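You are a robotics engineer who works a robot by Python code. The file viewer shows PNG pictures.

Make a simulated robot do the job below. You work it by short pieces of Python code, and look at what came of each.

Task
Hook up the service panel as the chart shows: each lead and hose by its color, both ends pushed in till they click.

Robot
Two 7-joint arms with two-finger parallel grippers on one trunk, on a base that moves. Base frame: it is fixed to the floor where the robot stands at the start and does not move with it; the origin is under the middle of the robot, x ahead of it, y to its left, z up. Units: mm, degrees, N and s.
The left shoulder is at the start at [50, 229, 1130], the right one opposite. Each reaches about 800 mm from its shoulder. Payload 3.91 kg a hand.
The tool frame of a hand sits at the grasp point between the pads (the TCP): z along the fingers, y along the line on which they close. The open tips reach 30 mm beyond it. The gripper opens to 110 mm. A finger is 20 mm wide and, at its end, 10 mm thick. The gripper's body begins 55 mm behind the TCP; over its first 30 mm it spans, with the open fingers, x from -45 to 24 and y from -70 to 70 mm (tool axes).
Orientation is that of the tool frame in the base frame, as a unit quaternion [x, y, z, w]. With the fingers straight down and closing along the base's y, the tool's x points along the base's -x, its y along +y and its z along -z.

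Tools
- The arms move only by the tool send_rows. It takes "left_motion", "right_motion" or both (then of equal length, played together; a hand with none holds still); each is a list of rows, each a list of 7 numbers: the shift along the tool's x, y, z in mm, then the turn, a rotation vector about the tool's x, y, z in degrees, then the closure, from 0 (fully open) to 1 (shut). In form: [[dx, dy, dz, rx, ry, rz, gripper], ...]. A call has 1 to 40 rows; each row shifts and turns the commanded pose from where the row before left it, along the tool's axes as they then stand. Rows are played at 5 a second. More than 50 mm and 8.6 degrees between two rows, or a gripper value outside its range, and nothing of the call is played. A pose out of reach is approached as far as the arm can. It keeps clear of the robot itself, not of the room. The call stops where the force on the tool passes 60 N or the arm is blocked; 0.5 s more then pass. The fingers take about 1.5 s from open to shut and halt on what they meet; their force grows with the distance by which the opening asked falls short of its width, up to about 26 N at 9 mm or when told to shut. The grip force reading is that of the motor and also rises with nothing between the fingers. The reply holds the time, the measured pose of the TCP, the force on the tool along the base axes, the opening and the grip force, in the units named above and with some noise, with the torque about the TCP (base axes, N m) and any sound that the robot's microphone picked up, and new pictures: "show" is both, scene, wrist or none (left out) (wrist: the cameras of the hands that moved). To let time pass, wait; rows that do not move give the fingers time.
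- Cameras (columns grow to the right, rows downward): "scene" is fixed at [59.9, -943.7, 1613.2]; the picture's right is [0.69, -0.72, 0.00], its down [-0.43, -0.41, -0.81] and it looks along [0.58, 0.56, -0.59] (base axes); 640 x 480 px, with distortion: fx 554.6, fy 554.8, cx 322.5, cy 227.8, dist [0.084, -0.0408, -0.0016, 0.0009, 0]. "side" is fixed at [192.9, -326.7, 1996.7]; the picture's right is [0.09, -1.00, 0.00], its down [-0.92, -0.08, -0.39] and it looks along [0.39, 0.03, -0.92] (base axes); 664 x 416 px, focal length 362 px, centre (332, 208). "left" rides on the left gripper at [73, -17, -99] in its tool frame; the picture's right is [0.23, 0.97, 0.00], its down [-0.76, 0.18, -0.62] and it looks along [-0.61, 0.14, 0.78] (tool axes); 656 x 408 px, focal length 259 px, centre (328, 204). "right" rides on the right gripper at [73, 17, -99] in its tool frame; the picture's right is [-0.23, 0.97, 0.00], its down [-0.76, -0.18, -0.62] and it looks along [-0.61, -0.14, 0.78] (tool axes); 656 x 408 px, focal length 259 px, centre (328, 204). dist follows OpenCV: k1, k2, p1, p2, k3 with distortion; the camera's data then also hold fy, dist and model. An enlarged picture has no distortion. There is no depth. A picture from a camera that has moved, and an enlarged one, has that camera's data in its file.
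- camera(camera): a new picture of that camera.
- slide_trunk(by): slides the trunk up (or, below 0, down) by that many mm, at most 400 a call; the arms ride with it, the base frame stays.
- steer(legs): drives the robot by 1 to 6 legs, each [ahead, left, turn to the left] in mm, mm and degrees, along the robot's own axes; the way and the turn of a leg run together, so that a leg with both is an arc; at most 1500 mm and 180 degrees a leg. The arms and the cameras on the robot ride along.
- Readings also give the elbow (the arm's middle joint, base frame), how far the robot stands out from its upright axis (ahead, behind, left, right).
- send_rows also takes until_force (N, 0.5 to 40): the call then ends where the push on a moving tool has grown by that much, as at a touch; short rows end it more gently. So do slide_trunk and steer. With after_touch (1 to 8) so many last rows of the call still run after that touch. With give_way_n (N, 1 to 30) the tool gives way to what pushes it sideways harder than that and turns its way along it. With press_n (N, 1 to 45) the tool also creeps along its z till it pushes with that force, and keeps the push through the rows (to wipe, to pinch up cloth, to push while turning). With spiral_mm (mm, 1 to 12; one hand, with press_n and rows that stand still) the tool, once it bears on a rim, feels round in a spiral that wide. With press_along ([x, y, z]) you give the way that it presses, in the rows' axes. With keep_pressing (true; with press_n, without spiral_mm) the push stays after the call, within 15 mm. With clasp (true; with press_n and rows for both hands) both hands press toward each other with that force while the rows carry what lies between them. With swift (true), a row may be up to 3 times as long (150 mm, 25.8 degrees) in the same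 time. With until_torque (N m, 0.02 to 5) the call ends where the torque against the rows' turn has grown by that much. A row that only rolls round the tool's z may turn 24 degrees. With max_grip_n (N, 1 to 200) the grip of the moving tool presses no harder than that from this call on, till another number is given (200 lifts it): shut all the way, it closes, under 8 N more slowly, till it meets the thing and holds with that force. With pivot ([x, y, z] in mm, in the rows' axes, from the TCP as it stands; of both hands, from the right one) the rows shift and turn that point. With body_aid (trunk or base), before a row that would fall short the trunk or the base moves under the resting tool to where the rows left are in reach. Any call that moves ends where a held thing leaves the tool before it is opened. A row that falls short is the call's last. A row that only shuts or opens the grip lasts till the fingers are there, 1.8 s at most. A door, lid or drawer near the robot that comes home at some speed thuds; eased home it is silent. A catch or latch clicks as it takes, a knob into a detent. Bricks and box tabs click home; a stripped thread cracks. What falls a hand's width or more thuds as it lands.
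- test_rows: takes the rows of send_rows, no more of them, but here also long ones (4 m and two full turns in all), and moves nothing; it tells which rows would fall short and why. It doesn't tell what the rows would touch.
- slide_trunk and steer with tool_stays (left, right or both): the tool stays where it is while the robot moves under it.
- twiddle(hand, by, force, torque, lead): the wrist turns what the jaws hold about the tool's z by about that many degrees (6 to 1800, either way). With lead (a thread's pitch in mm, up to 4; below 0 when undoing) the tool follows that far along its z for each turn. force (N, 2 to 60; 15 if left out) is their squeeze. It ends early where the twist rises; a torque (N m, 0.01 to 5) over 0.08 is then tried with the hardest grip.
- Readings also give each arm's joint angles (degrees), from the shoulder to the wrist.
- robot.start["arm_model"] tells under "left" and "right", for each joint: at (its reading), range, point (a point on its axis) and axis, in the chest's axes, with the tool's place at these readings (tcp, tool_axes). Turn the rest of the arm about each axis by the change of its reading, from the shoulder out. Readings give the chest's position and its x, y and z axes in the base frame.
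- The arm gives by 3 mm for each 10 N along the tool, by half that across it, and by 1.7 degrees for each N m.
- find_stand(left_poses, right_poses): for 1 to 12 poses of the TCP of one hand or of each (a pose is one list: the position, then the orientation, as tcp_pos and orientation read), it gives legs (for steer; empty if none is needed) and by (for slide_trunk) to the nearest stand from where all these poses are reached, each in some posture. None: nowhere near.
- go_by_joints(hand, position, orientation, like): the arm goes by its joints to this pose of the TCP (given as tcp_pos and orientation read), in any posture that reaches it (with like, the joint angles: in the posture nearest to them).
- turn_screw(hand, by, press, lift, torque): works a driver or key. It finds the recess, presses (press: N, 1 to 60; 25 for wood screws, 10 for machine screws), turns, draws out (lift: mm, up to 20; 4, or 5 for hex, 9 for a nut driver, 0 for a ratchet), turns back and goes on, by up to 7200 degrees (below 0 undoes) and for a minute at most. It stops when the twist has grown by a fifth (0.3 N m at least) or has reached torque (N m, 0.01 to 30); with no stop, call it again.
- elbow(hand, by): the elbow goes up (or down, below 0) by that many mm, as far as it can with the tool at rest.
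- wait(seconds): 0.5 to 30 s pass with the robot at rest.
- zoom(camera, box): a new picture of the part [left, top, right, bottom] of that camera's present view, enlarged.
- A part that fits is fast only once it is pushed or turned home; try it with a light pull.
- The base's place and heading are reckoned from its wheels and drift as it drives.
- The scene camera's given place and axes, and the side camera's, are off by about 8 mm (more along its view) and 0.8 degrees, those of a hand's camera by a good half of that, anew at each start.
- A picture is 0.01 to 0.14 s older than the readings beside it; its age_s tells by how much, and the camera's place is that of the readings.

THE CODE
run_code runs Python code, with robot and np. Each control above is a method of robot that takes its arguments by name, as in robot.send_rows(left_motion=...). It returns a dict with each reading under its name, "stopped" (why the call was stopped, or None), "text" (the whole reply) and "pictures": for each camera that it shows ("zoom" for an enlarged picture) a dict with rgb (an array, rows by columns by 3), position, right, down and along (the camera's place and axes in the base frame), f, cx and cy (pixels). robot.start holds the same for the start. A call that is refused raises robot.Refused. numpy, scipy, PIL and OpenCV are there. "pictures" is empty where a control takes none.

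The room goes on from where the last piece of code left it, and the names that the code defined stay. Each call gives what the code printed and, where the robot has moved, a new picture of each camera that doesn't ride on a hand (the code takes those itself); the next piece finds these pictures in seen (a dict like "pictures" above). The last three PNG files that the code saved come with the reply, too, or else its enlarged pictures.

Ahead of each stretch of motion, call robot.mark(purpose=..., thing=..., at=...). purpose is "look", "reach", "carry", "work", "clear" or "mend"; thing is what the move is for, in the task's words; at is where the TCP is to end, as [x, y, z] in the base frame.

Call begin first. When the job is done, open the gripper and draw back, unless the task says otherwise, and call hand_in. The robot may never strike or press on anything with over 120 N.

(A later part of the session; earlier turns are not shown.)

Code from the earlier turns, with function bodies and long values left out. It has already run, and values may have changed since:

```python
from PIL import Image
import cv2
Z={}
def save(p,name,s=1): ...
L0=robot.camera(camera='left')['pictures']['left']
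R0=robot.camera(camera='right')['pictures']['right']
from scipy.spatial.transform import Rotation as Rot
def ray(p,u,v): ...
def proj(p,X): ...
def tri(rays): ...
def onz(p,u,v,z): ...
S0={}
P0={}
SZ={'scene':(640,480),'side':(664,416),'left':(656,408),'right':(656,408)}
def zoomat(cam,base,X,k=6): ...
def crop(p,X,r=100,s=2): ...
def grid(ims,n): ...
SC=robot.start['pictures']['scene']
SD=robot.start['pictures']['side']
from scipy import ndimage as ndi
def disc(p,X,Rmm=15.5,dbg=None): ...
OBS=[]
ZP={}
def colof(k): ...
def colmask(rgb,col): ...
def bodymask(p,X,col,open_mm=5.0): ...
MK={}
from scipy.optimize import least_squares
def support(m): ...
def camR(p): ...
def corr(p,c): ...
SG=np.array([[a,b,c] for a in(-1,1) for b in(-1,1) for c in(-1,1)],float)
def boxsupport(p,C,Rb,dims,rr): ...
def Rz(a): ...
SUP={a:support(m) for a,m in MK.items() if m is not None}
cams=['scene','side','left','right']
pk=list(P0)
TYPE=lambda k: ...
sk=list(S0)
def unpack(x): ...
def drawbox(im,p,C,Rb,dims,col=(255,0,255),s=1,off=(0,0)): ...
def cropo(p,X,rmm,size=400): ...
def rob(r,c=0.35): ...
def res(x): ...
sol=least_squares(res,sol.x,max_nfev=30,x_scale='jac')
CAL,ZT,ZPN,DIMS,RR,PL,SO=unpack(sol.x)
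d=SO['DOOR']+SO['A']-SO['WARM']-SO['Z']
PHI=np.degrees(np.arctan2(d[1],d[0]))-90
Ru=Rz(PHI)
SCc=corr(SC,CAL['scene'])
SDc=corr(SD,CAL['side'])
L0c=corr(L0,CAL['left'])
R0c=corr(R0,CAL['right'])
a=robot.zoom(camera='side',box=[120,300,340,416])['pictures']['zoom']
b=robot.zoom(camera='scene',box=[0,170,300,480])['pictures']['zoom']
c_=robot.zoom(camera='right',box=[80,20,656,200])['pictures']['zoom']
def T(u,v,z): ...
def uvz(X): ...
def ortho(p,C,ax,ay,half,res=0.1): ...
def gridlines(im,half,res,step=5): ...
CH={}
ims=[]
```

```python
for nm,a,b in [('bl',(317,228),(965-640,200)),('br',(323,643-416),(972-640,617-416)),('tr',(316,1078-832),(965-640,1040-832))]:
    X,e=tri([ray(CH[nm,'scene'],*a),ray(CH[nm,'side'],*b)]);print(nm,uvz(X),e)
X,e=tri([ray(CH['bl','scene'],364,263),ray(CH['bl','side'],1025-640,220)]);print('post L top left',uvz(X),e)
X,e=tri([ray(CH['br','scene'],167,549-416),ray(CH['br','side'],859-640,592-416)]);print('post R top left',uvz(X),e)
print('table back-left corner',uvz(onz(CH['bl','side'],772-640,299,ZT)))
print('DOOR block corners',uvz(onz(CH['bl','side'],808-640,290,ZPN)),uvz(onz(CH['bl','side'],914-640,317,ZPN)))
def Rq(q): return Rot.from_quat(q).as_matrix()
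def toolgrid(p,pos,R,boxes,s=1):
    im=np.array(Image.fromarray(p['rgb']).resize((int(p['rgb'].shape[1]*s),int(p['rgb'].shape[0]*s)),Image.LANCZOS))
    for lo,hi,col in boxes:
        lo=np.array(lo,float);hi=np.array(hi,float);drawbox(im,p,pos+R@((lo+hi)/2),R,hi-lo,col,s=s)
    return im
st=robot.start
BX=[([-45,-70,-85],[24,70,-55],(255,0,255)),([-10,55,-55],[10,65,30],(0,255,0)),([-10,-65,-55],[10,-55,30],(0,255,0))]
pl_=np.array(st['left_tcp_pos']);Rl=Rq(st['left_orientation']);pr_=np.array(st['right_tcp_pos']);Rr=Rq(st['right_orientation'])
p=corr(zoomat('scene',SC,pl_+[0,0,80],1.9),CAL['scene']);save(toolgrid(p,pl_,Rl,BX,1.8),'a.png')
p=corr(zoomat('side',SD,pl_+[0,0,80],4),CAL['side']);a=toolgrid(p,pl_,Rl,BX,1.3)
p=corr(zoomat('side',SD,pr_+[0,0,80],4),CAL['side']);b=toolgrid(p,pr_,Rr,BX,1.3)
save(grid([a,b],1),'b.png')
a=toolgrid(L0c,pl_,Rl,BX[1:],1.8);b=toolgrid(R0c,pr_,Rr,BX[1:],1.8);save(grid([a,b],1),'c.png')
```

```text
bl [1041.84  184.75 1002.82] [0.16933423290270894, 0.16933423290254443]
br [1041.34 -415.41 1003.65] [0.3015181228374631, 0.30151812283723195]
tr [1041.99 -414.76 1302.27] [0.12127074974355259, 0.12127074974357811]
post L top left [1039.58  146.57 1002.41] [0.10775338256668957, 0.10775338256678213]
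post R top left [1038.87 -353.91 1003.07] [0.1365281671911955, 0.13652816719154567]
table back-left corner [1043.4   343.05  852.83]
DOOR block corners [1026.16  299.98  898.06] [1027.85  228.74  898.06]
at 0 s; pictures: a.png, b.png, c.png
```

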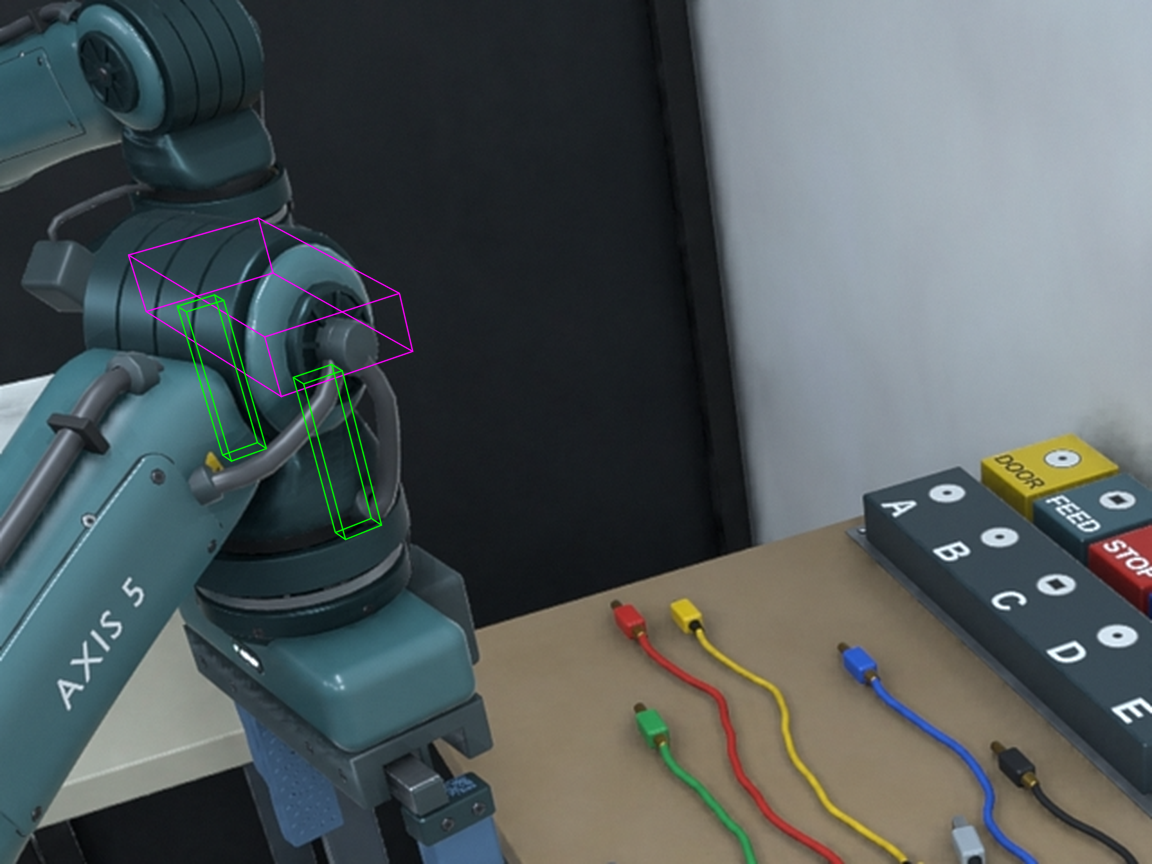

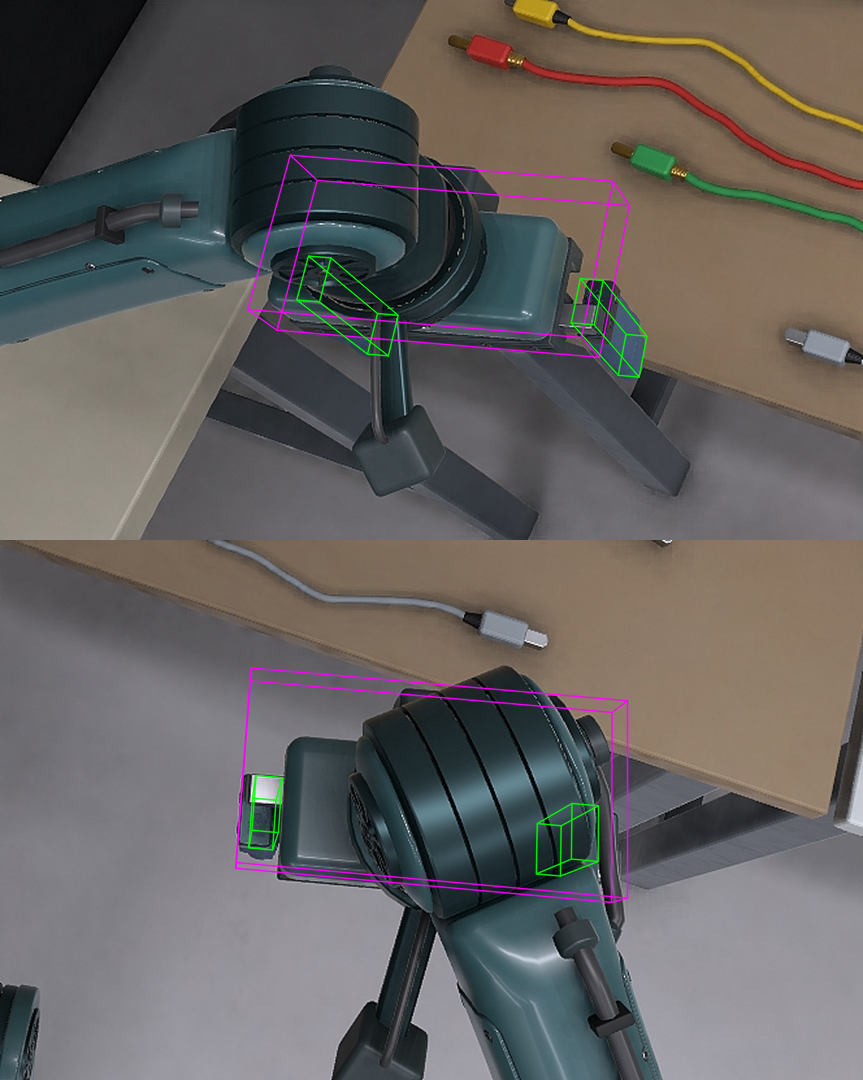

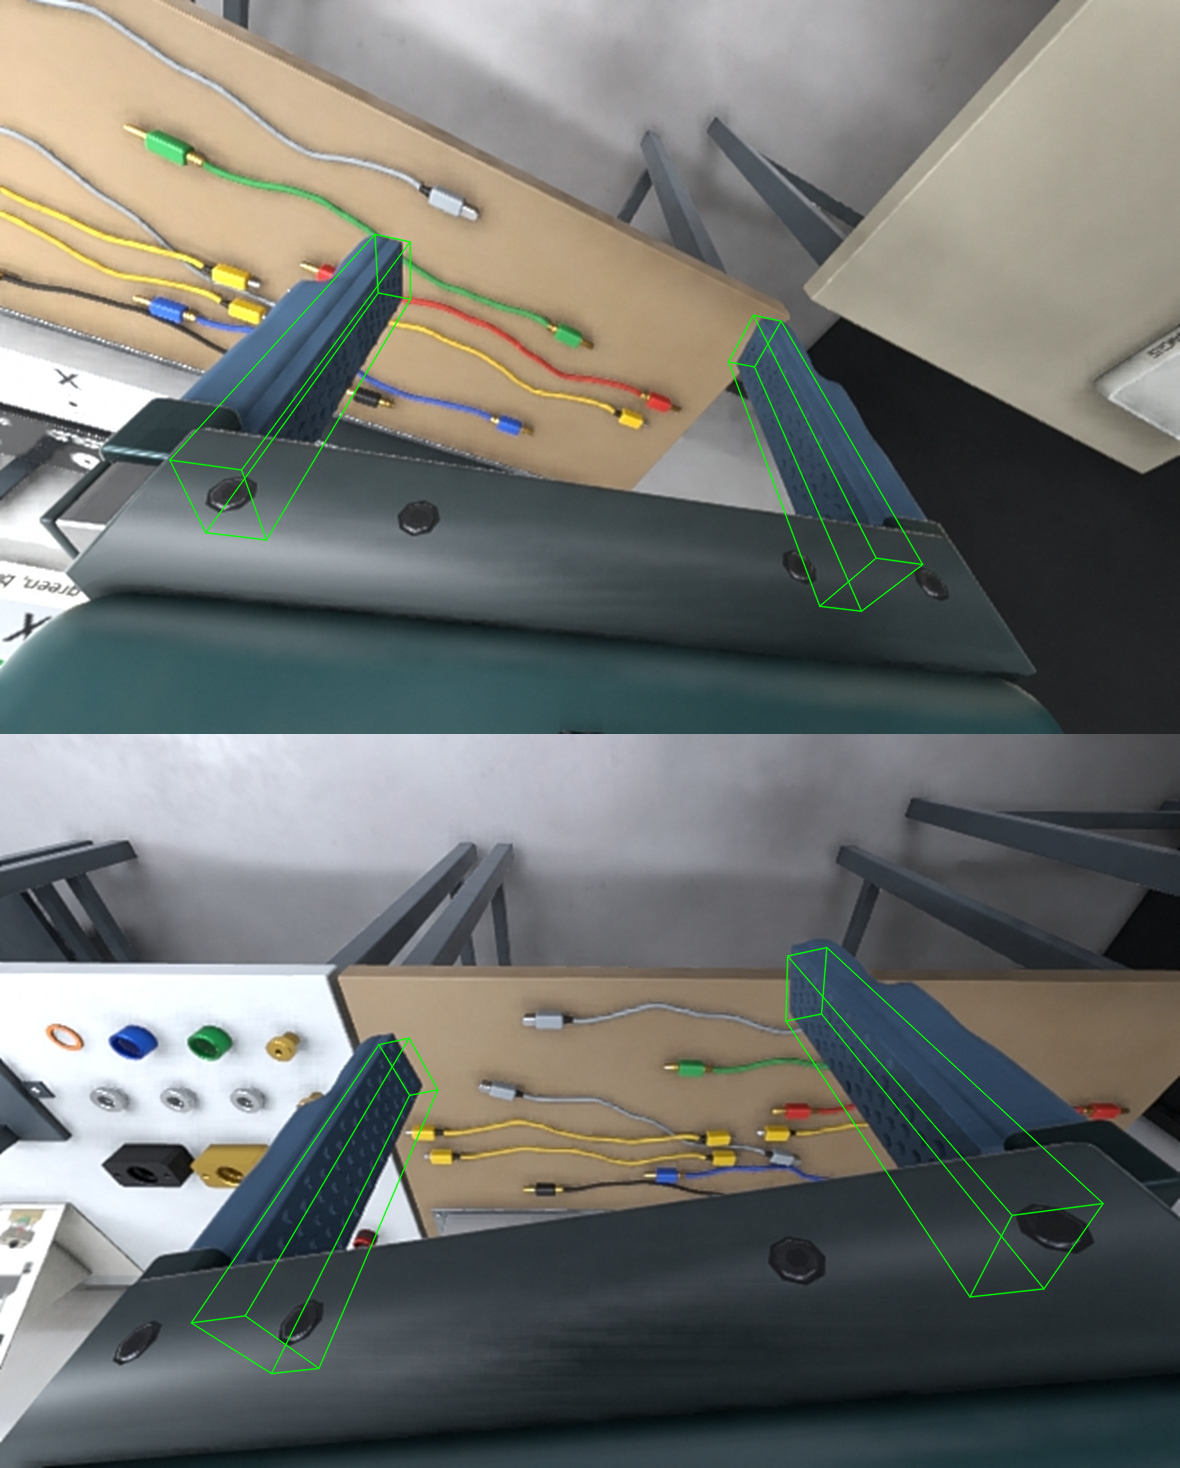

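```python
def orthotable(p,u0,u1,v0,v1,z,res=0.7):
    us=np.arange(u1,u0,-res);vs=np.arange(v1,v0,-res)
    X=(np.stack(np.broadcast_arrays(us[:,None],vs[None,:],z),-1).reshape(-1,3))@Ru.T
    uv=proj(p,X).reshape(len(us),len(vs),2).astype(np.float32)
    im=cv2.remap(p['rgb'],uv[...,0],uv[...,1],cv2.INTER_CUBIC)
    ok=(uv[...,0]>1)&(uv[...,0]<p['rgb'].shape[1]-2)&(uv[...,1]>1)&(uv[...,1]<p['rgb'].shape[0]-2)
    return im,ok
def topview(u0=460,u1=1050,v0=-590,v1=350,z=None,res=0.65,cam='side',k=4,ticks=50):
    z=ZT+6 if z is None else z;base=SDc if cam=='side' else SCc;out=None
    stepu,stepv=(200,330) if k<=4 else (140,220)
    for uc in np.linspace(u0,u1,2*int(np.ceil((u1-u0)/stepu))+1)[1::2]:
        for vc in np.linspace(v0,v1,2*int(np.ceil((v1-v0)/stepv))+1)[1::2]:
            p=corr(zoomat(cam,base,T(uc,vc,z),k),CAL[cam]);im,ok=orthotable(p,u0,u1,v0,v1,z,res)
            if out is None: out=np.zeros_like(im)
            out[ok]=im[ok]
    for u in range(int(np.ceil(u0/ticks)*ticks),int(u1),ticks):
        i=int((u1-u)/res);out[i,::8]=(255,255,255);cv2.putText(out,str(u),(2,i-2),0,0.45,(255,255,0),1)
    for v in range(int(np.ceil(v0/ticks)*ticks),int(v1),ticks):
        j=min(int((v1-v)/res),out.shape[1]-1);out[::8,j]=(255,255,255);cv2.putText(out,str(v),(j+2,12),0,0.45,(255,255,0),1)
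    return out
save(topview(),'a.png')
AM=robot.start['arm_model']
def fk(h,q):
    m=AM[h];R=np.eye(3);t=np.zeros(3);P=[];A=[]
    for i in range(7):
        a=np.array(m['axis'][i]);a=a/np.linalg.norm(a);p=np.array(m['point'][i])
        P.append(R@p+t);A.append(R@a)
        Ri=Rot.from_rotvec(a*np.radians(q[i]-m['at'][i])).as_matrix()
        t=t+R@(p-Ri@p);R=R@Ri
    return R@np.array(m['tcp'])+t,R@np.array(m['tool_axes']).T,np.array(P),np.array(A)
for h in('left','right'):
    p,R,P,A=fk(h,np.zeros(7));print(h,p,R,P,A,sep='\n')
# side table edge, table legs, knees
for nm,px,z in [('beige edge',(160,246),850),('beige edge',(112,350),850)]: print(nm,uvz(onz(SDc,*px,z)))
print('leg L foot',uvz(onz(R0c,80+885/2/1.139,20+150/2/1.139,0)),'leg R foot',uvz(onz(R0c,80+455/2/1.139,20+140/2/1.139,0)),'beige leg',uvz(onz(R0c,80+972/2/1.139,20+93/2/1.139,0)))
print('knee',tri([ray(SCc,30,392),ray(SDc,213,353)]))
```

```text
left
[  49.89  228.93 -800.1 ]
[[-1.  0. -0.]
 [ 0.  1.  0.]
 [ 0.  0. -1.]]
[[  50.    164.6     0.  ]
 [  50.    229.      0.  ]
 [  50.01  228.97  -93.05]
 [  69.94  228.96 -310.04]
 [  49.93  228.92 -406.04]
 [  49.96  228.87 -610.1 ]
 [  49.93  228.87 -665.1 ]]
[[ 0. -1.  0.]
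 [ 1.  0. -0.]
 [ 0. -0.  1.]
 [ 0. -1.  0.]
 [ 0.  0.  1.]
 [ 0. -1. -0.]
 [ 0. -0.  1.]]
right
[  49.82 -229.02 -799.99]
[[-1. -0. -0.]
 [-0.  1. -0.]
 [ 0. -0. -1.]]
[[  50.   -164.6     0.  ]
 [  50.   -229.      0.  ]
 [  49.95 -228.97  -92.97]
 [  70.02 -228.93 -309.99]
 [  50.01 -229.01 -405.95]
 [  49.89 -229.03 -609.99]
 [  49.86 -229.05 -664.99]]
[[ 0. -1.  0.]
 [-1.  0.  0.]
 [ 0.  0. -1.]
 [ 0. -1. -0.]
 [-0.  0. -1.]
 [-0. -1. -0.]
 [-0. -0. -1.]]
beige edge [420.51 379.88 850.  ]
beige edge [ 91.96 355.41 850.  ]
leg L foot [604.   327.88   0.  ] leg R foot [ 591.46 -547.92    0.  ] beige leg [499.63 460.22   0.  ]
knee (array([187.78, 136.33, 491.66]), [2.896194807951524, 2.8961948079514963])
at 0 s; pictures: a.png
```

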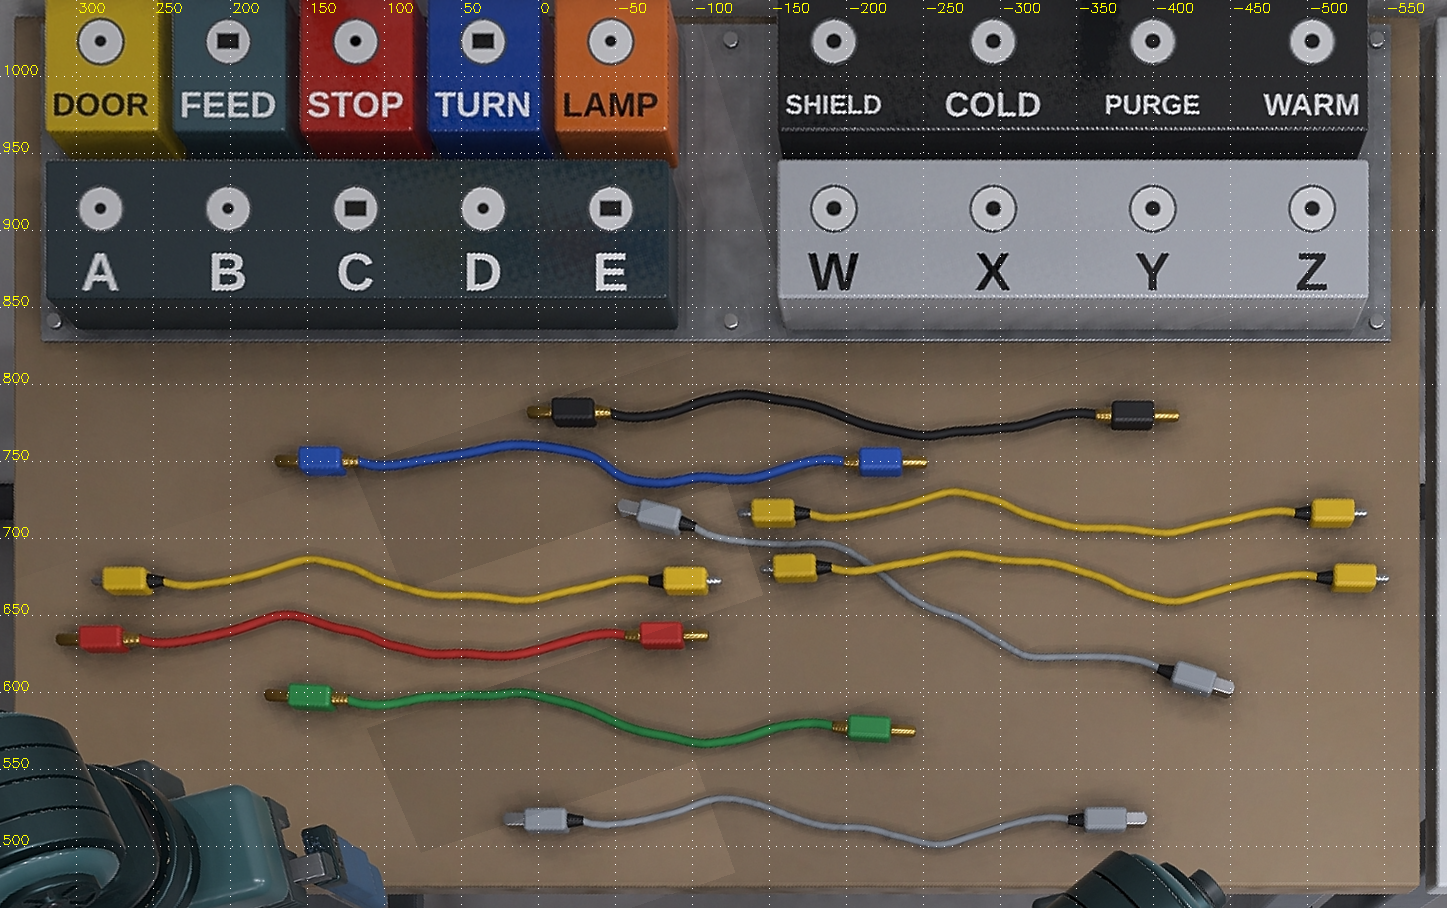

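```python
def Rx(a): c,s=np.cos(np.radians(a)),np.sin(np.radians(a));return np.array([[1,0,0],[0,c,-s],[0,s,c]])
def Ry(a): c,s=np.cos(np.radians(a)),np.sin(np.radians(a));return np.array([[c,0,s],[0,1,0],[-s,0,c]])
def Rz(a): c,s=np.cos(np.radians(a)),np.sin(np.radians(a));return np.array([[c,-s,0],[s,c,0],[0,0,1]])
LIM=np.array(AM['left']['range']);T0=np.diag([-1.,1,-1]);SGN={'left':1,'right':-1}
def fk2(h,q):
    s=SGN[h];S=np.array([50,229*s,0.]);R3=Ry(-q[0])@Rx(s*q[1])@Rz(s*q[2]);E=S+R3@[20,0,-310]
    R4=R3@Ry(-q[3]);W=E+R4@[-20,0,-300];R7=R4@Rz(s*q[4])@Ry(-q[5])@Rz(s*q[6])
    return W+R7@[0,0,-190],R7@T0,E,W
print(fk2('left',AM['left']['at'])[:2],fk2('right',AM['right']['at'])[:2])
SW=np.radians(np.arange(0,360,4.))
def ikall(h,p,R):
    """chest frame; all postures over the swivel, rows: q(7),elbow(3),margin"""
    s=SGN[h];S=np.array([50,229*s,0.]);W=p-190*R[:,2];D=W-S;L=np.linalg.norm(D)
    a,b=np.hypot(20,310),np.hypot(20,300);c=(L*L-a*a-b*b)/(2*a*b)
    if abs(c)>=1: return np.zeros((0,11))
    q4=np.degrees(np.arccos(c)+np.arctan2(20,310)+np.arctan2(20,300))
    w0=np.array([20,0,-310.])+Ry(-q4)@[-20,0,-300];w0/=np.linalg.norm(w0);n=D/L
    Ra=Rot.align_vectors([n],[w0])[0]
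    R3=(Rot.from_rotvec(SW[:,None]*n)*Ra);M3=R3.as_matrix()
    e=R3.as_euler('YXZ',degrees=True);E=S+M3@[20,0,-310.]
    Rw=np.einsum('nji,jk->nik',M3@Ry(-q4),R@T0);w=Rot.from_matrix(Rw).as_euler('ZYZ',degrees=True)
    wrap=lambda x:(x+180)%360-180;out=[]
    for e_ in (e,np.stack([wrap(e[:,0]+180),180-e[:,1],wrap(e[:,2]+180)],1)):
        for w_ in (w,np.stack([wrap(w[:,0]+180),-w[:,1],wrap(w[:,2]+180)],1)):
            q=np.stack([-e_[:,0],wrap(s*e_[:,1]),s*e_[:,2],np.full(len(e),q4),s*w_[:,0],-w_[:,1],s*w_[:,2]],1)
            m=np.minimum(q-LIM[:,0],LIM[:,1]-q).min(1);out.append(np.c_[q,E,m])
    o=np.concatenate(out);return o[o[:,-1]>0]
UP=np.array([0,0,1.]);AL=45.
def frame(x,z): x=np.asarray(x,float);z=np.asarray(z,float);return np.stack([x,np.cross(z,x),z],1)
def hd(az): return np.array([np.cos(np.radians(az)),np.sin(np.radians(az)),0])
def Rgrasp(az,al=AL):
    d=hd(az);c,s=np.cos(np.radians(al)),np.sin(np.radians(al));return frame(s*d+c*UP,c*d-s*UP)
def Rins(az,al=AL):   # az: direction from the socket toward the hand
    w=hd(az);c,s=np.cos(np.radians(al)),np.sin(np.radians(al));return frame(-s*UP+c*w,-c*UP-s*w)
def cplug(al=AL,h=6.0,fw=4.0):
    c,s=np.cos(np.radians(al)),np.sin(np.radians(al));return np.array([-10,0,30])+fw*np.array([s,0,c])+h*np.array([c,0,-s])
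def best(h,p,R,stand,br=-1):
    """table-frame pose, stand=(u,v,z): best margin and posture"""
    o=ikall(h,p-np.array(stand,float),R)
    if len(o):
        E=o[:,7:10];ok=(E[:,2]+stand[2]>ZT+110)|(E[:,0]+stand[0]<400)
        ok&=(E[:,1]*SGN[h]>170)|(E[:,0]>260)
        ok&=E[:,2]<200
        if br: ok&=o[:,5]*br>0
        o=o[ok]
    if not len(o): return -1,None
    i=o[:,-1].argmax();return o[i,-1],o[i]
import warnings;warnings.filterwarnings('ignore')
for al in (45,52):
  for zc in (1130,1200,1270):
    print('alpha',al,'chest',zc,'grasp margins; rows: plug ahead of base; cols: plug v 60..300')
    for du in (200,280,360,440,520):
        R=Rgrasp(90,al);print('  ',du,[int(best('left',np.array([300+du,dv,ZT+7.5])-R@cplug(al),R,(300,0,zc))[0]) for dv in range(60,420,40)])
```

```text
(array([415.88, -24.93,  31.55]), array([[-1., -0.,  0.],
       [-0.,  1., -0.],
       [-0., -0., -1.]])) (array([ 264.49, -401.32,   63.15]), array([[-1.,  0.,  0.],
       [ 0.,  1.,  0.],
       [-0.,  0., -1.]]))
alpha 45 chest 1130 grasp margins; rows: plug ahead of base; cols: plug v 60..300
   200 [9, 14, 16, 10, 4, -1, -1, -1, -1]
   280 [12, 16, 20, 19, 15, 11, 8, 6, 6]
   360 [13, 17, 17, 17, 17, 15, 13, 13, 13]
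   440 [11, 16, 16, 16, 17, 17, 16, 15, 16]
   520 [7, 13, 16, 16, 17, 18, 19, 19, 19]
alpha 45 chest 1200 grasp margins; rows: plug ahead of base; cols: plug v 60..300
   200 [9, 14, 17, 16, 12, 8, 4, 2, 2]
   280 [11, 16, 17, 16, 15, 14, 13, 12, 12]
   360 [13, 16, 17, 16, 16, 16, 16, 16, 15]
   440 [11, 16, 17, 17, 17, 18, 18, 19, 20]
   520 [5, 12, 17, 18, 19, 20, 21, 22, 23]
alpha 45 chest 1270 grasp margins; rows: plug ahead of base; cols: plug v 60..300
   200 [9, 14, 15, 14, 13, 12, 15, 14, 13]
   280 [12, 16, 16, 16, 15, 15, 14, 15, 17]
   360 [12, 16, 17, 17, 17, 17, 17, 18, 19]
   440 [10, 15, 18, 19, 19, 20, 20, 21, 23]
   520 [-1, 7, 16, 21, 22, 23, 24, 25, 27]
alpha 52 chest 1130 grasp margins; rows: plug ahead of base; cols: plug v 60..300
   200 [13, 18, 11, 5, 0, -1, -1, -1, -1]
   280 [17, 21, 22, 16, 12, 8, 6, 4, 4]
   360 [18, 22, 21, 20, 18, 17, 17, 16, 14]
   440 [16, 20, 21, 20, 19, 18, 18, 19, 20]
   520 [12, 18, 19, 21, 21, 21, 21, 21, 22]
alpha 52 chest 1200 grasp margins; rows: plug ahead of base; cols: plug v 60..300
   200 [13, 18, 18, 12, 7, 3, 1, -1, -1]
   280 [16, 21, 21, 20, 18, 15, 13, 11, 11]
   360 [17, 21, 21, 20, 20, 19, 18, 18, 19]
   440 [16, 21, 21, 22, 22, 22, 22, 22, 23]
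   520 [11, 17, 22, 22, 23, 24, 25, 26, 27]
alpha 52 chest 1270 grasp margins; rows: plug ahead of base; cols: plug v 60..300
   200 [14, 18, 17, 16, 14, 13, 12, 11, 11]
   280 [17, 20, 19, 18, 18, 17, 17, 19, 21]
   360 [17, 21, 21, 21, 21, 21, 21, 22, 24]
   440 [15, 20, 23, 23, 23, 24, 24, 25, 27]
   520 [4, 15, 21, 25, 26, 27, 28, 29, 31]
at 0 s; pictures: none, as the robot has not moved
```

```python
for zc in (1130,1200,1270):
  for psi in (0,30,55):
    print('chest',zc,'psi',psi,'cols: socket v -160..280')
    for du in (560,620,680,720):
        R=Rins(180-psi);print('  ',du,[int(best('left',np.array([300+du,dv,ZPN+14])-R@cplug(),R,(300,0,zc))[0]) for dv in range(-160,300,40)])
R=Rgrasp(90);print(best('left',np.array([660,180,ZT+7.5])-R@cplug(),R,(300,0,1200)))
R=Rins(150);print(best('left',np.array([960,40,ZPN+14])-R@cplug(),R,(300,0,1200)))
R=Rins(90);print([int(best('left',np.array([892,dv,ZPN+14])-R@cplug(),R,(300,0,1200))[0]) for dv in range(-200,300,40)])
```

```text
chest 1130 psi 0 cols: socket v -160..280
   560 [8, 16, 24, 31, 37, 39, 35, 32, 30, 28, 28, 29]
   620 [4, 13, 21, 28, 35, 42, 46, 46, 44, 43, 42, 43]
   680 [-1, 4, 14, 23, 30, 37, 43, 49, 54, 56, 59, 60]
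   720 [-1, -1, 5, 16, 24, 31, 38, 44, 49, 54, 59, 63]
chest 1130 psi 30 cols: socket v -160..280
   560 [23, 30, 37, 44, 40, 37, 34, 33, 33, 34, 35, 38]
   620 [19, 26, 34, 40, 47, 52, 49, 48, 48, 49, 50, 53]
   680 [10, 19, 27, 34, 40, 46, 52, 57, 62, 66, 68, 69]
   720 [-1, 9, 19, 27, 34, 40, 46, 51, 55, 59, 59, 55]
chest 1130 psi 55 cols: socket v -160..280
   560 [29, 36, 43, 50, 47, 45, 44, 44, 45, 47, 50, 54]
   620 [23, 31, 37, 44, 50, 55, 60, 61, 62, 62, 59, 55]
   680 [10, 20, 28, 34, 40, 46, 51, 55, 58, 55, 52, 46]
   720 [-1, -1, 8, 23, 30, 36, 39, 39, 38, 34, 27, 10]
chest 1200 psi 0 cols: socket v -160..280
   560 [7, 16, 23, 31, 37, 41, 39, 36, 34, 33, 33, 33]
   620 [1, 11, 19, 27, 34, 41, 48, 50, 48, 47, 47, 48]
   680 [-1, 0, 12, 21, 28, 35, 41, 47, 53, 58, 63, 64]
   720 [-1, -1, -1, 12, 21, 29, 36, 42, 47, 52, 57, 60]
chest 1200 psi 30 cols: socket v -160..280
   560 [22, 29, 36, 43, 44, 41, 39, 38, 37, 38, 40, 42]
   620 [17, 25, 32, 39, 45, 52, 54, 52, 52, 53, 55, 57]
   680 [6, 17, 25, 32, 38, 44, 50, 55, 59, 63, 66, 65]
   720 [-1, -1, 15, 24, 31, 38, 43, 48, 52, 55, 53, 49]
chest 1200 psi 55 cols: socket v -160..280
   560 [28, 35, 42, 48, 52, 50, 49, 49, 50, 51, 54, 58]
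   620 [21, 29, 36, 42, 48, 53, 58, 63, 66, 65, 62, 58]
   680 [-1, 16, 25, 32, 38, 43, 48, 52, 52, 50, 45, 39]
   720 [-1, -1, -1, -1, 22, 28, 31, 31, 28, 23, -1, -1]
chest 1270 psi 0 cols: socket v -160..280
   560 [5, 14, 22, 29, 36, 43, 46, 44, 41, 40, 40, 41]
   620 [-1, 8, 17, 25, 32, 39, 45, 51, 56, 54, 54, 55]
   680 [-1, -1, 5, 16, 24, 32, 38, 44, 50, 55, 59, 63]
   720 [-1, -1, -1, -1, 15, 24, 31, 37, 43, 48, 52, 54]
chest 1270 psi 30 cols: socket v -160..280
   560 [20, 27, 35, 41, 48, 48, 46, 45, 45, 45, 47, 50]
   620 [14, 22, 29, 36, 43, 49, 55, 60, 60, 60, 62, 65]
   680 [-1, 10, 20, 28, 35, 41, 46, 51, 56, 59, 60, 56]
   720 [-1, -1, -1, 17, 26, 32, 38, 43, 46, 45, 42, 37]
chest 1270 psi 55 cols: socket v -160..280
   560 [25, 33, 39, 46, 52, 57, 56, 56, 57, 59, 62, 64]
   620 [17, 25, 32, 38, 44, 50, 55, 59, 62, 64, 61, 56]
   680 [-1, -1, 17, 26, 32, 38, 43, 43, 41, 38, 32, 21]
   720 [-1, -1, -1, -1, -1, -1, -1, -1, -1, -1, -1, -1]
(np.float64(16.866896597047358), array([  92.  ,    9.98, -127.66,  102.63,   86.  ,  -98.13,    3.51,  358.29,  267.15,   -1.46,   16.87]))
(np.float64(47.60162924572418), array([ 75.25,  24.6 , -91.91,  75.93,  53.27, -39.17,  36.73, 330.45, 339.88, -74.54,  47.6 ]))
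[-1, 12, 22, 29, 36, 41, 46, 48, 45, 42, 39, 35, 31]
at 0 s; pictures: none, as the robot has not moved
```

```python
print('chest front',[onz(SDc,194,385,z) for z in (1000,1100,1200)])
ST=dict(robot.start)
def upd(r,show=True):
    global ST
    for k,v in r.items():
        if k not in('pictures',): ST[k]=v
    if show: print(r['text'])
    return r
def pose(h): return np.array(ST[h+'_tcp_pos'],float),Rq(ST[h+'_orientation'])
tgt=T(290,-300,0);th=np.radians(PHI)
leg=Rz(-PHI/2)@tgt/(np.sin(th/2)/(th/2));print(tgt,leg)
robot.mark(purpose='reach',thing='black hose',at=(tgt+Ru@pose('left')[0]).tolist())
r=upd(robot.steer(legs=[[float(leg[0]),float(leg[1]),float(PHI)]]))
print(r.keys())
L1=robot.camera(camera='left')['pictures']['left'];R1=robot.camera(camera='right')['pictures']['right']
save(grid([L1['rgb'],R1['rgb']],1),'a.png',1.5)
```

```text
chest front [array([ 114.69,    9.58, 1000.  ]), array([ 122.46,  -24.46, 1100.  ]), array([ 130.23,  -58.51, 1200.  ])]
[ 210.75 -360.12    0.  ] [ 252.77 -333.22    0.  ]
t: 3.7
left_tcp_pos: [605.5, -493.7, 1161.5]
left_orientation: [0.121, 0.993, 0.0, 0.0]
left_ft_force: [0.1, 0.3, 0.0]
left_ft_torque: [-0.02, -0.02, 0.0]
left_width: 110.1
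left_gripper_force: 0.1
left_joint angles: [111.0, 6.6, -75.8, 78.6, 108.3, -109.5, 77.8]
left_elbow: [595.4, -215.1, 1248.4]
right_tcp_pos: [367.1, -822.9, 1193.8]
right_orientation: [0.122, 0.993, 0.0, 0.0]
right_ft_force: [0.0, -0.4, 0.2]
right_ft_torque: [-0.02, -0.04, 0.02]
right_width: 109.8
right_gripper_force: 0.1
right_joint angles: [24.9, 115.5, 9.7, 112.1, 127.8, -111.4, 25.9]
right_elbow: [97.6, -865.9, 1258.6]
trunk travel left (down, up): [-350.0, 153.0]
robot x, y, heading: [207.1, -371.7, -14.1]
stands out: [461.0, 295.0, 310.0, 578.0]
chest position: [206.3, -369.4, 1129.5]
chest axes: [[0.9706, -0.2406, 0.0001], [0.2406, 0.9706, -0.0004], [0.0, 0.0005, 1.0]]
dict_keys(['stopped', 'text', 't', 'left_tcp_pos', 'left_orientation', 'left_ft_force', 'left_ft_torque', 'left_width', 'left_gripper_force', 'left_joint angles', 'left_elbow', 'right_tcp_pos', 'right_orientation', 'right_ft_force', 'right_ft_torque', 'right_width', 'right_gripper_force', 'right_joint angles', 'right_elbow', 'trunk travel left (down, up)', 'robot x, y, heading', 'stands out', 'chest position', 'chest axes', 'pictures'])
at 4 s; pictures: scene, side, a.png
```

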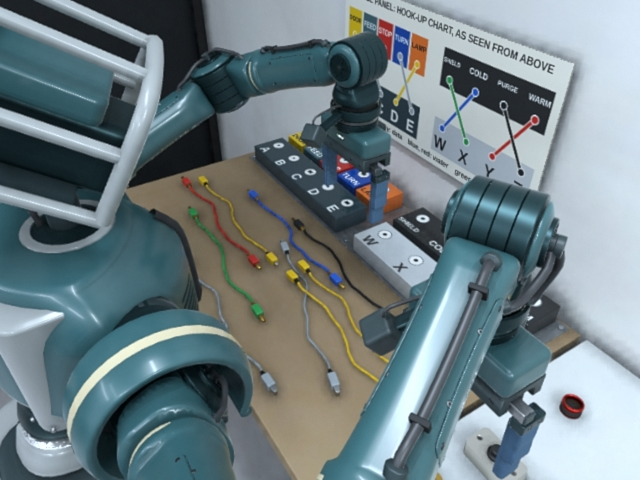

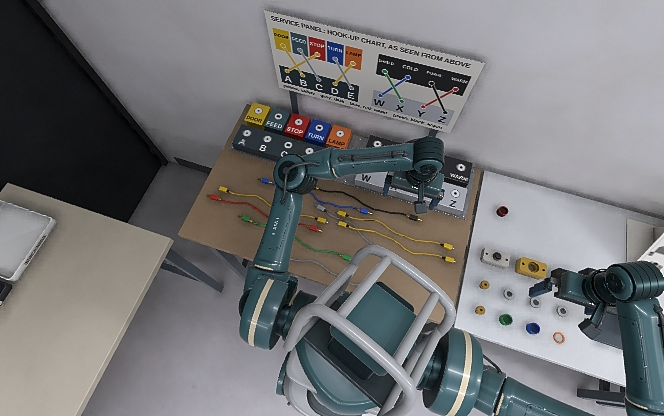

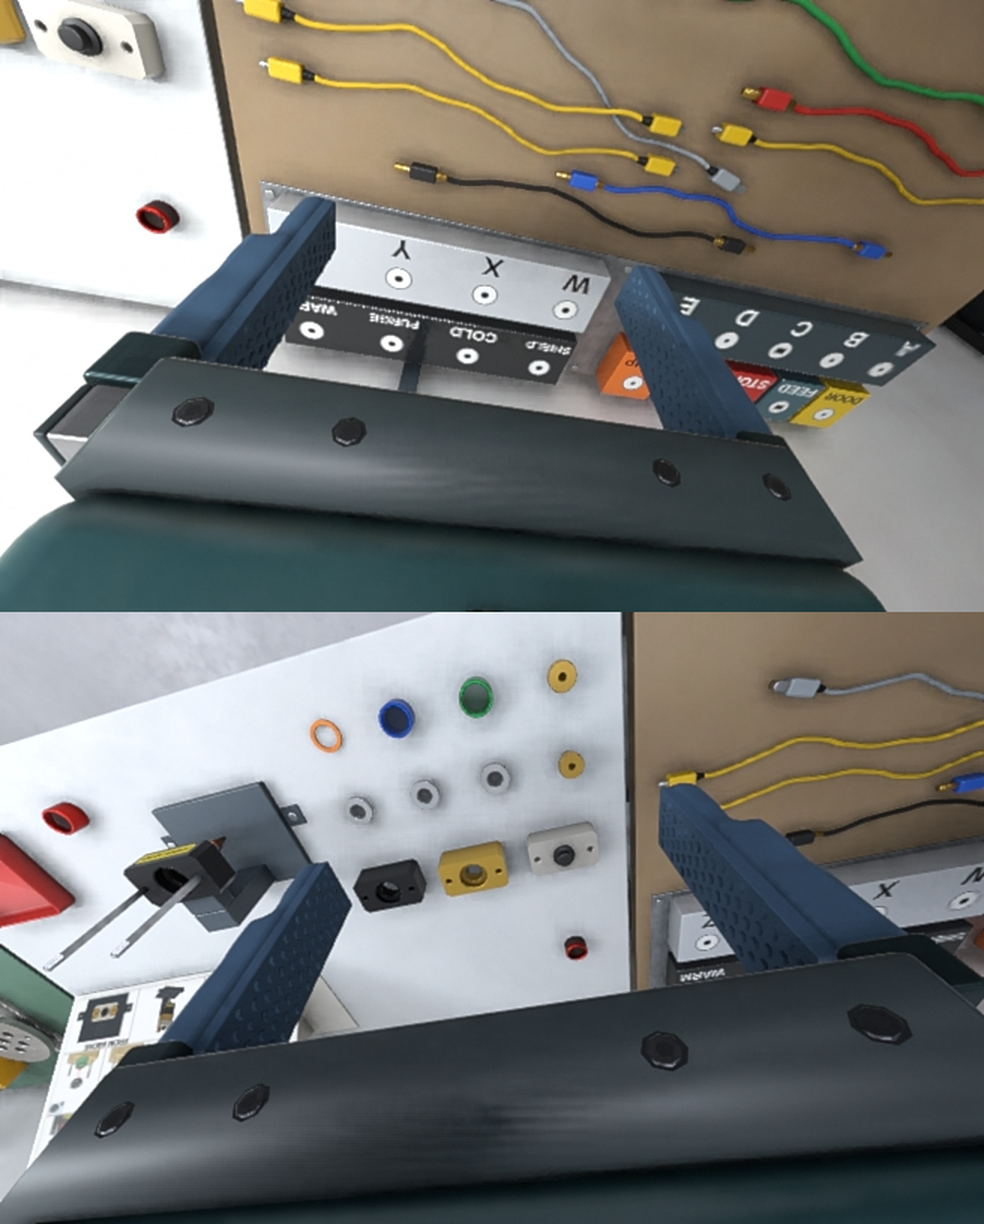

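```python
HOLE={k:(127. if k in('FEED','TURN','C','E') else 38.5 if k in('DOOR','STOP','LAMP','A','B','D') else 66.) for k in SO}
OFF={0:np.zeros(3),1:np.zeros(3)};STAND=1;PIV={0:np.zeros(3),1:np.array([207.,-371,0])}
def G(st=None):
    st=STAND if st is None else st;o=OFF[st];R=Rz(o[2]);return R,PIV[st]-R@PIV[st]+np.r_[o[:2],0]
def toworld(p,st=None):
    R,t=G(st);return {**p,'position':R@p['position']+t,'right':R@p['right'],'down':R@p['down'],'along':R@p['along']}
def hc(p,h,st=None): return toworld(corr(p,CAL[h]),st)
def disc2(p,X,search=9.):
    u,v=proj(p,X);zc=(X-p['position'])@p['along']
    if zc<20: return None
    g=cv2.GaussianBlur(p['rgb'].astype(np.float32).min(2),(0,0),0.8);H,W=g.shape
    t=np.linspace(0,2*np.pi,20,endpoint=False);ring=proj(p,X+np.stack([np.cos(t),np.sin(t),0*t],1)*11.0)-[u,v]
    J=np.stack([proj(p,X+[1,0,0])-[u,v],proj(p,X+[0,1,0])-[u,v]],1);r=p['f']*search/zc
    d=np.arange(-r,r+.1,max(1,r/25));cu,cv_=np.meshgrid(u+d,v+d);c=np.stack([cu.ravel(),cv_.ravel()],1)
    a=np.round(c[:,None]+ring).astype(int);ok=(a.min((1,2))>=0)&(a[...,0].max(1)<W)&(a[...,1].max(1)<H)
    if not ok.any(): return None
    a=a[ok];c=np.round(c[ok]).astype(int);w=g[a[...,1],a[...,0]];s=np.percentile(w,20,axis=1)-g[c[:,1],c[:,0]];i=s.argmax()
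    wh=np.percentile(w[i],60);dk=g[c[i,1],c[i,0]]
    if s[i]<35: return None
    lab,n=ndi.label(g<(wh+dk)/2);m=lab==lab[c[i,1],c[i,0]];ys,xs=np.nonzero(m)
    return np.array([xs.mean(),ys.mean()]),len(xs)/abs(np.linalg.det(J))
SHOTS=[];FILLED=set()
def shot(h,search=9.,plugs=(),verbose=True,maxn=12,store=True):
    base=robot.camera(camera=h)['pictures'][h];w=hc(base,h);W,H=SZ[h];obs=[]
    for k in sorted(SO,key=lambda k:np.linalg.norm(SO[k]-w['position'])):
        if k in FILLED or len(obs)>=maxn: continue
        zc=(SO[k]-w['position'])@w['along']
        if zc<30: continue
        u,v=proj(w,SO[k])
        if not(6<u<W-6 and 6<v<300): continue
        kk=float(np.clip(zc/45,2.5,6));p=zoomat(h,w,SO[k],kk);d=disc2(hc(p,h),SO[k],search)
        if d is not None and 0.75<d[1]/HOLE[k]<1.3: obs.append((k,{a:b for a,b in p.items() if a!='rgb'},d[0]))
    pob=[]
    for k in plugs:
        C=np.r_[PL[k][:2],ZT+7.5];zc=(C-w['position'])@w['along'];p=zoomat(h,w,C,float(np.clip(zc/50,2,6)))
        m=bodymask(hc(p,h),C,colof(k),4.5 if colof(k)!='gray' else 11)
        if m is not None: pob.append((k,{a:b for a,b in p.items() if a!='rgb'},support(m),PL[k].copy()))
    s=dict(h=h,st=STAND,base=base,obs=obs,pob=pob,tcp=pose(h),q=np.array(ST[h+'_joint angles']))
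    if store: SHOTS.append(s)
    if verbose: print(h,'sockets',[o[0] for o in obs],'plugs',[o[0] for o in pob])
    return s
def resid(s,w):
    """w: function picture->posed picture"""
    r=[]
    for k,p,uv in s['obs']:
        q=w(p);r+=list((proj(q,SO[k])-uv)*s['zc'][k]/p['f']/0.15)
    for k,p,h,pl in s['pob']:
        q=w(p);d=DIMS[TYPE(k)];C=np.r_[pl[:2],ZT+d[2]/2]
        r+=list(rob((boxsupport(q,C,Rz(pl[2]),d,RR if colof(k)!='gray' else 4.5)-h)*s['zc'][k]/p['f'],0.6)/1.5)
    return r
def setzc(s):
    w=hc(s['base'],s['h'],s['st']);s['zc']={k:(SO[k]-w['position'])@w['along'] for k,_,_ in s['obs']}
    s['zc'].update({k:(np.r_[pl[:2],ZT+7]-w['position'])@w['along'] for k,_,_,pl in s['pob']})
def pnp(s,sp=10,sr=2):
    setzc(s)
    f=lambda c:np.r_[c[:3]/sp,c[3:]/sr,resid(s,lambda p:corr(hc(p,s['h'],s['st']),c))]
    o=least_squares(f,np.zeros(6),x_scale='jac');s['c']=o.x;s['rms']=np.sqrt(np.mean(o.fun[6:]**2)) if len(o.fun)>6 else 0
    return o.x,s['rms']
sL=shot('left',14,['y2a','y3a','bl2','bl1','y1b','red2','y2b','bk1','bk2']);sR=shot('right',14,['g2b'])
print(pnp(sL))
ims=[]
for h in('left','right'):
    p0,R=pose(h);b=robot.camera(camera=h)['pictures'][h]
    print(h,R.T@(b['position']-p0),R.T@camR(b))
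    for sg in(-1,1):
        z=zoomat(h,b,p0+R@[0,sg*58,20],5);ims.append(z['rgb']);Z['tip',h,sg]=z
save(grid(ims,2),'a.png')
```

```text
left sockets ['Y', 'X', 'W', 'PURGE', 'COLD', 'WARM', 'SHIELD', 'D', 'LAMP', 'C', 'B', 'FEED'] plugs ['y2a', 'y3a', 'bl2', 'bl1', 'y1b', 'red2', 'y2b', 'bk1', 'bk2']
right sockets ['Z', 'W'] plugs ['g2b']
(array([ 3.12, -4.51, -1.39, -0.16,  0.25, -0.22]), np.float64(0.33216301633719103))
left [ 74.48 -17.08 -98.9 ] [[ 0.23 -0.76 -0.61]
 [ 0.97  0.18  0.14]
 [ 0.   -0.62  0.78]]
right [ 71.88  17.52 -98.9 ] [[-0.23 -0.76 -0.61]
 [ 0.97 -0.18 -0.14]
 [-0.   -0.62  0.78]]
at 4 s; pictures: a.png
```

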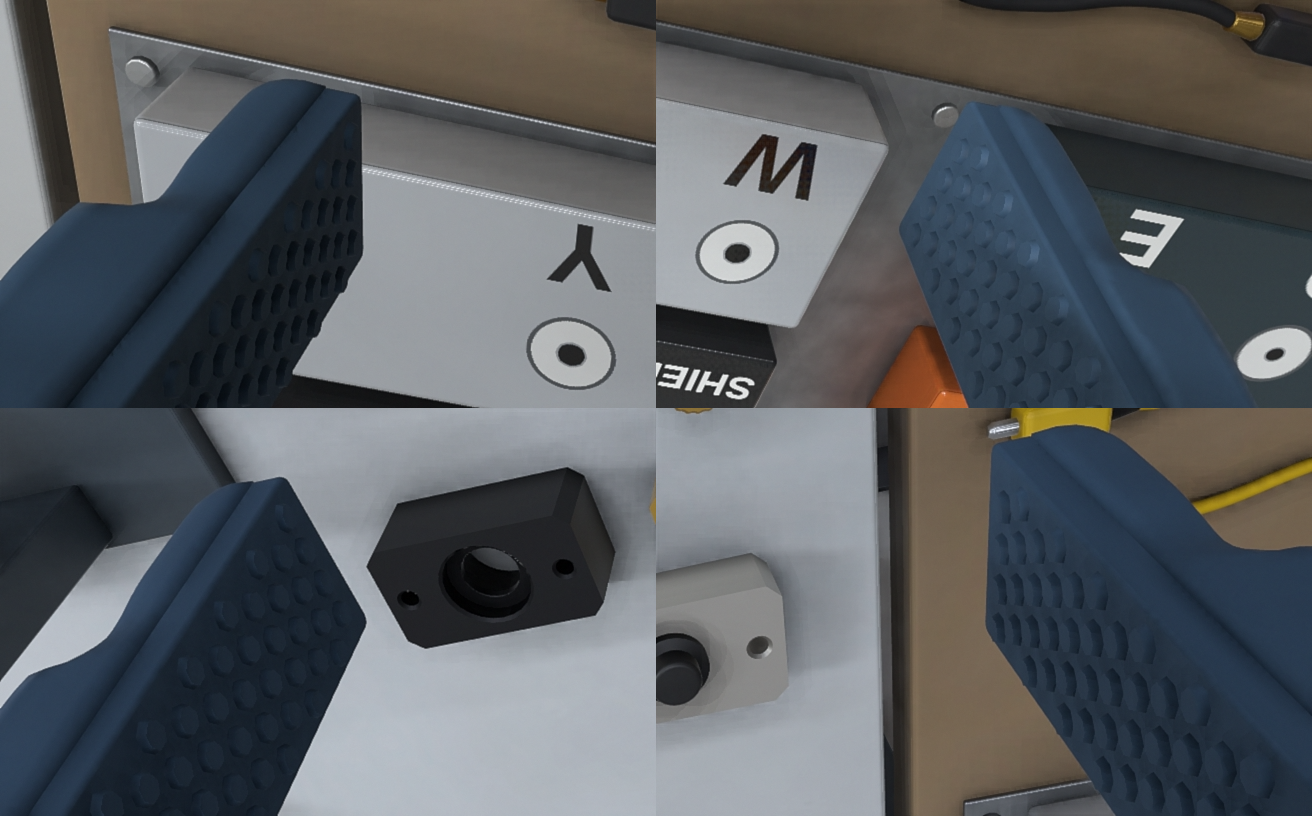

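```python
MP={'left':np.array([73,-17,-99.]),'right':np.array([73,17,-99.])}
def meanrot(Ms): return Rot.from_matrix(np.array(Ms)).mean().as_matrix()
MR={}
_l=[Rl.T@camR(L0),pose('left')[1].T@camR(L1)];_r=[Rr.T@camR(R0),pose('right')[1].T@camR(R1)]
Fm=np.diag([1,-1,1.]);Fc=np.diag([-1,1,1.])
MR['left']=meanrot(_l+[Fm@m@Fc for m in _r]);MR['right']=Fm@MR['left']@Fc
print([np.degrees(Rot.from_matrix(MR['left'].T@m).as_rotvec()) for m in _l],[np.degrees(Rot.from_matrix(MR['right'].T@m).as_rotvec()) for m in _r])
def intool(p,h,c=None):
    M=MR[h];return corr({**p,'position':MP[h],'right':M[:,0],'down':M[:,1],'along':M[:,2]},CAL[h] if c is None else c)
def toolof(p,h):
    """tool pose (reckoned frame) from the picture's reported camera pose"""
    R=camR(p)@MR[h].T;return p['position']-R@MP[h],R
TIPS=[('left',Z['tip','left',-1],(10,-55,30),(362,95)),('left',Z['tip','left',-1],(-10,-55,30),(364,250)),('left',Z['tip','left',1],(10,55,30),(312,101)),('left',Z['tip','left',1],(-10,55,30),(243,232)),
('right',Z['tip','right',-1],(10,-55,30),(287,69)),('right',Z['tip','right',-1],(-10,-55,30),(367,214)),('right',Z['tip','right',1],(10,55,30),(337,36)),('right',Z['tip','right',1],(-10,55,30),(329,220))]
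for h,b in(('left',L0),('right',R0)):
    pob=[(k,{a:v for a,v in ZP[h,k].items() if a!='rgb'},SUP[c,k],PL[k].copy()) for (c,k) in SUP if c==h]
    SHOTS.insert(0,dict(h=h,st=0,base=b,obs=[],pob=pob,tcp=(pl_,Rl) if h=='left' else (pr_,Rr)))
DZ=0.
def G(st=None):
    st=STAND if st is None else st;o=OFF[st];R=Rz(o[2]);return R,PIV[st]-R@PIV[st]+np.r_[o[:2],DZ]
TIPG=np.zeros(3)
def calibrate(shots=None,verbose=True,sp=0.6,sr=0.12):
    global DZ,TIPG
    shots=[s for s in (SHOTS if shots is None else shots) if len(s['obs'])+len(s['pob'])>0];sts=sorted({s['st'] for s in shots})
    for s in shots:
        if 'zc' not in s: setzc(s)
        if 'Jq' not in s:   # linearise each shot round its own best pose
            c,_=pnp(s,5,1);q0=corr(hc(s['base'],s['h'],s['st']),c);s['q0']=(q0['position'],camR(q0))
            def f(d,s=s,q0=q0): return np.array(resid(s,lambda p:corr({**p,**{a:q0[a] for a in('position','right','down','along')}},d)))
            r0=f(np.zeros(6));J=np.stack([(f(e*1e-3)-r0)/1e-3 for e in np.eye(6)],1);A=J.T@J+np.eye(6)*1e-4
            d0=-np.linalg.solve(A,J.T@r0);C=np.linalg.inv(A)+np.diag([sp**2]*3+[sr**2]*3)
            s['Jq']=(d0,np.linalg.cholesky(np.linalg.inv(C)).T)
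    def setx(x):
        global DZ,TIPG
        CAL['left']=x[:6];CAL['right']=x[6:12];DZ=x[12];TIPG=x[13:16]
        for i,t in enumerate(sts): OFF[t]=x[16+3*i:19+3*i]
    def f(x,det=False):
        setx(x);r=list(x[:12]/np.array([3,3,4.5,.35,.35,.35]*2))+[x[12]/10]+list(x[13:16]/0.4);D=[]
        for i,t in enumerate(sts): r+=list(OFF[t]/([5,5,.5] if t==0 else [20,20,2]))
        for h,p,X,uv in TIPS:
            X=np.array(X,float);X=X+TIPG*[np.sign(X[0]),np.sign(X[1]),1];r+=list((proj(intool(p,h),X)-uv)*140/p['f']/0.3)
        for s in shots:
            q=hc(s['base'],s['h'],s['st']);P,R=s['q0'];d=np.r_[R.T@(q['position']-P),np.degrees(Rot.from_matrix(R.T@camR(q)).as_rotvec())]-s['Jq'][0]
            e=s['Jq'][1]@d;r+=list(e);D.append((s['h'],s['st'],len(s['obs']),len(s['pob']),round(s['rms'],2),d,round(float(np.linalg.norm(e)),1)))
        return D if det else np.array(r)
    x0=np.r_[CAL['left'],CAL['right'],DZ,TIPG,np.concatenate([OFF[t] for t in sts])]
    o=least_squares(f,x0);D=f(o.x,True);sd_=np.sqrt(np.diag(np.linalg.inv(o.jac.T@o.jac)))
    if verbose:
        print('CAL',CAL['left'],CAL['right'],'DZ',round(DZ,2),'+-',round(sd_[12],2),'tip',TIPG,'OFF',OFF[STAND],'sd',sd_[:6],sd_[-3:])
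        for d in D[-(verbose if verbose is not True else 8):]: print('  ',*d)
calibrate()
def wpose(h):
    """present tool pose in the world (table-true) frame"""
    p,R=pose(h);b=robot.camera(camera=h)['pictures'][h];p2,R2=toolof(b,h);Rg,t=G()
    return Rg@p2+t,Rg@R2
for h in('left','right'):
    Rg,t=G();print(h,uvz(wpose(h)[0]),uvz(Rg@pose(h)[0]+t),uvz(Rg@(np.array(ST['chest position'])+np.array(ST['chest axes']).T@fk2(h,ST[h+'_joint angles'])[0])+t))
```

```text
[array([-0.02,  0.  , -0.09]), array([-0.01, -0.02,  0.03])] [array([ 0.12,  0.03, -0.02]), array([-0.09, -0.05, -0.04])]
CAL [ 0.94 -3.54  1.28 -0.17  0.29 -0.26] [ 0.48  0.49 14.99 -0.08 -0.07  0.01] DZ 4.92 +- 1.02 tip [-0.42  0.39 -0.14] OFF [-5.45  3.26  0.08] sd [0.33 0.4  1.03 0.1  0.1  0.09] [0.84 0.94 0.12]
   right 0 0 11 0.24 [0.28 0.09 0.66 0.12 0.01 0.06] 1.4
   left 0 0 10 0.24 [-0.39 -1.68 -0.03 -0.11  0.06 -0.03] 1.1
   left 1 12 9 0.33 [ 0.15  0.25 -0.51  0.04 -0.05 -0.02] 1.0
   right 1 2 1 0.36 [ 0.01  0.94 -0.   -0.04 -0.01  0.03] 1.0
left [ 697.68 -333.99 1166.34] [ 699.12 -333.87 1166.42] [ 697.37 -334.26 1166.33]
right [ 547.21 -709.99 1198.74] [ 545.96 -710.37 1198.72] [ 545.26 -710.14 1197.74]
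at 4 s; pictures: none, as the robot has not moved
```

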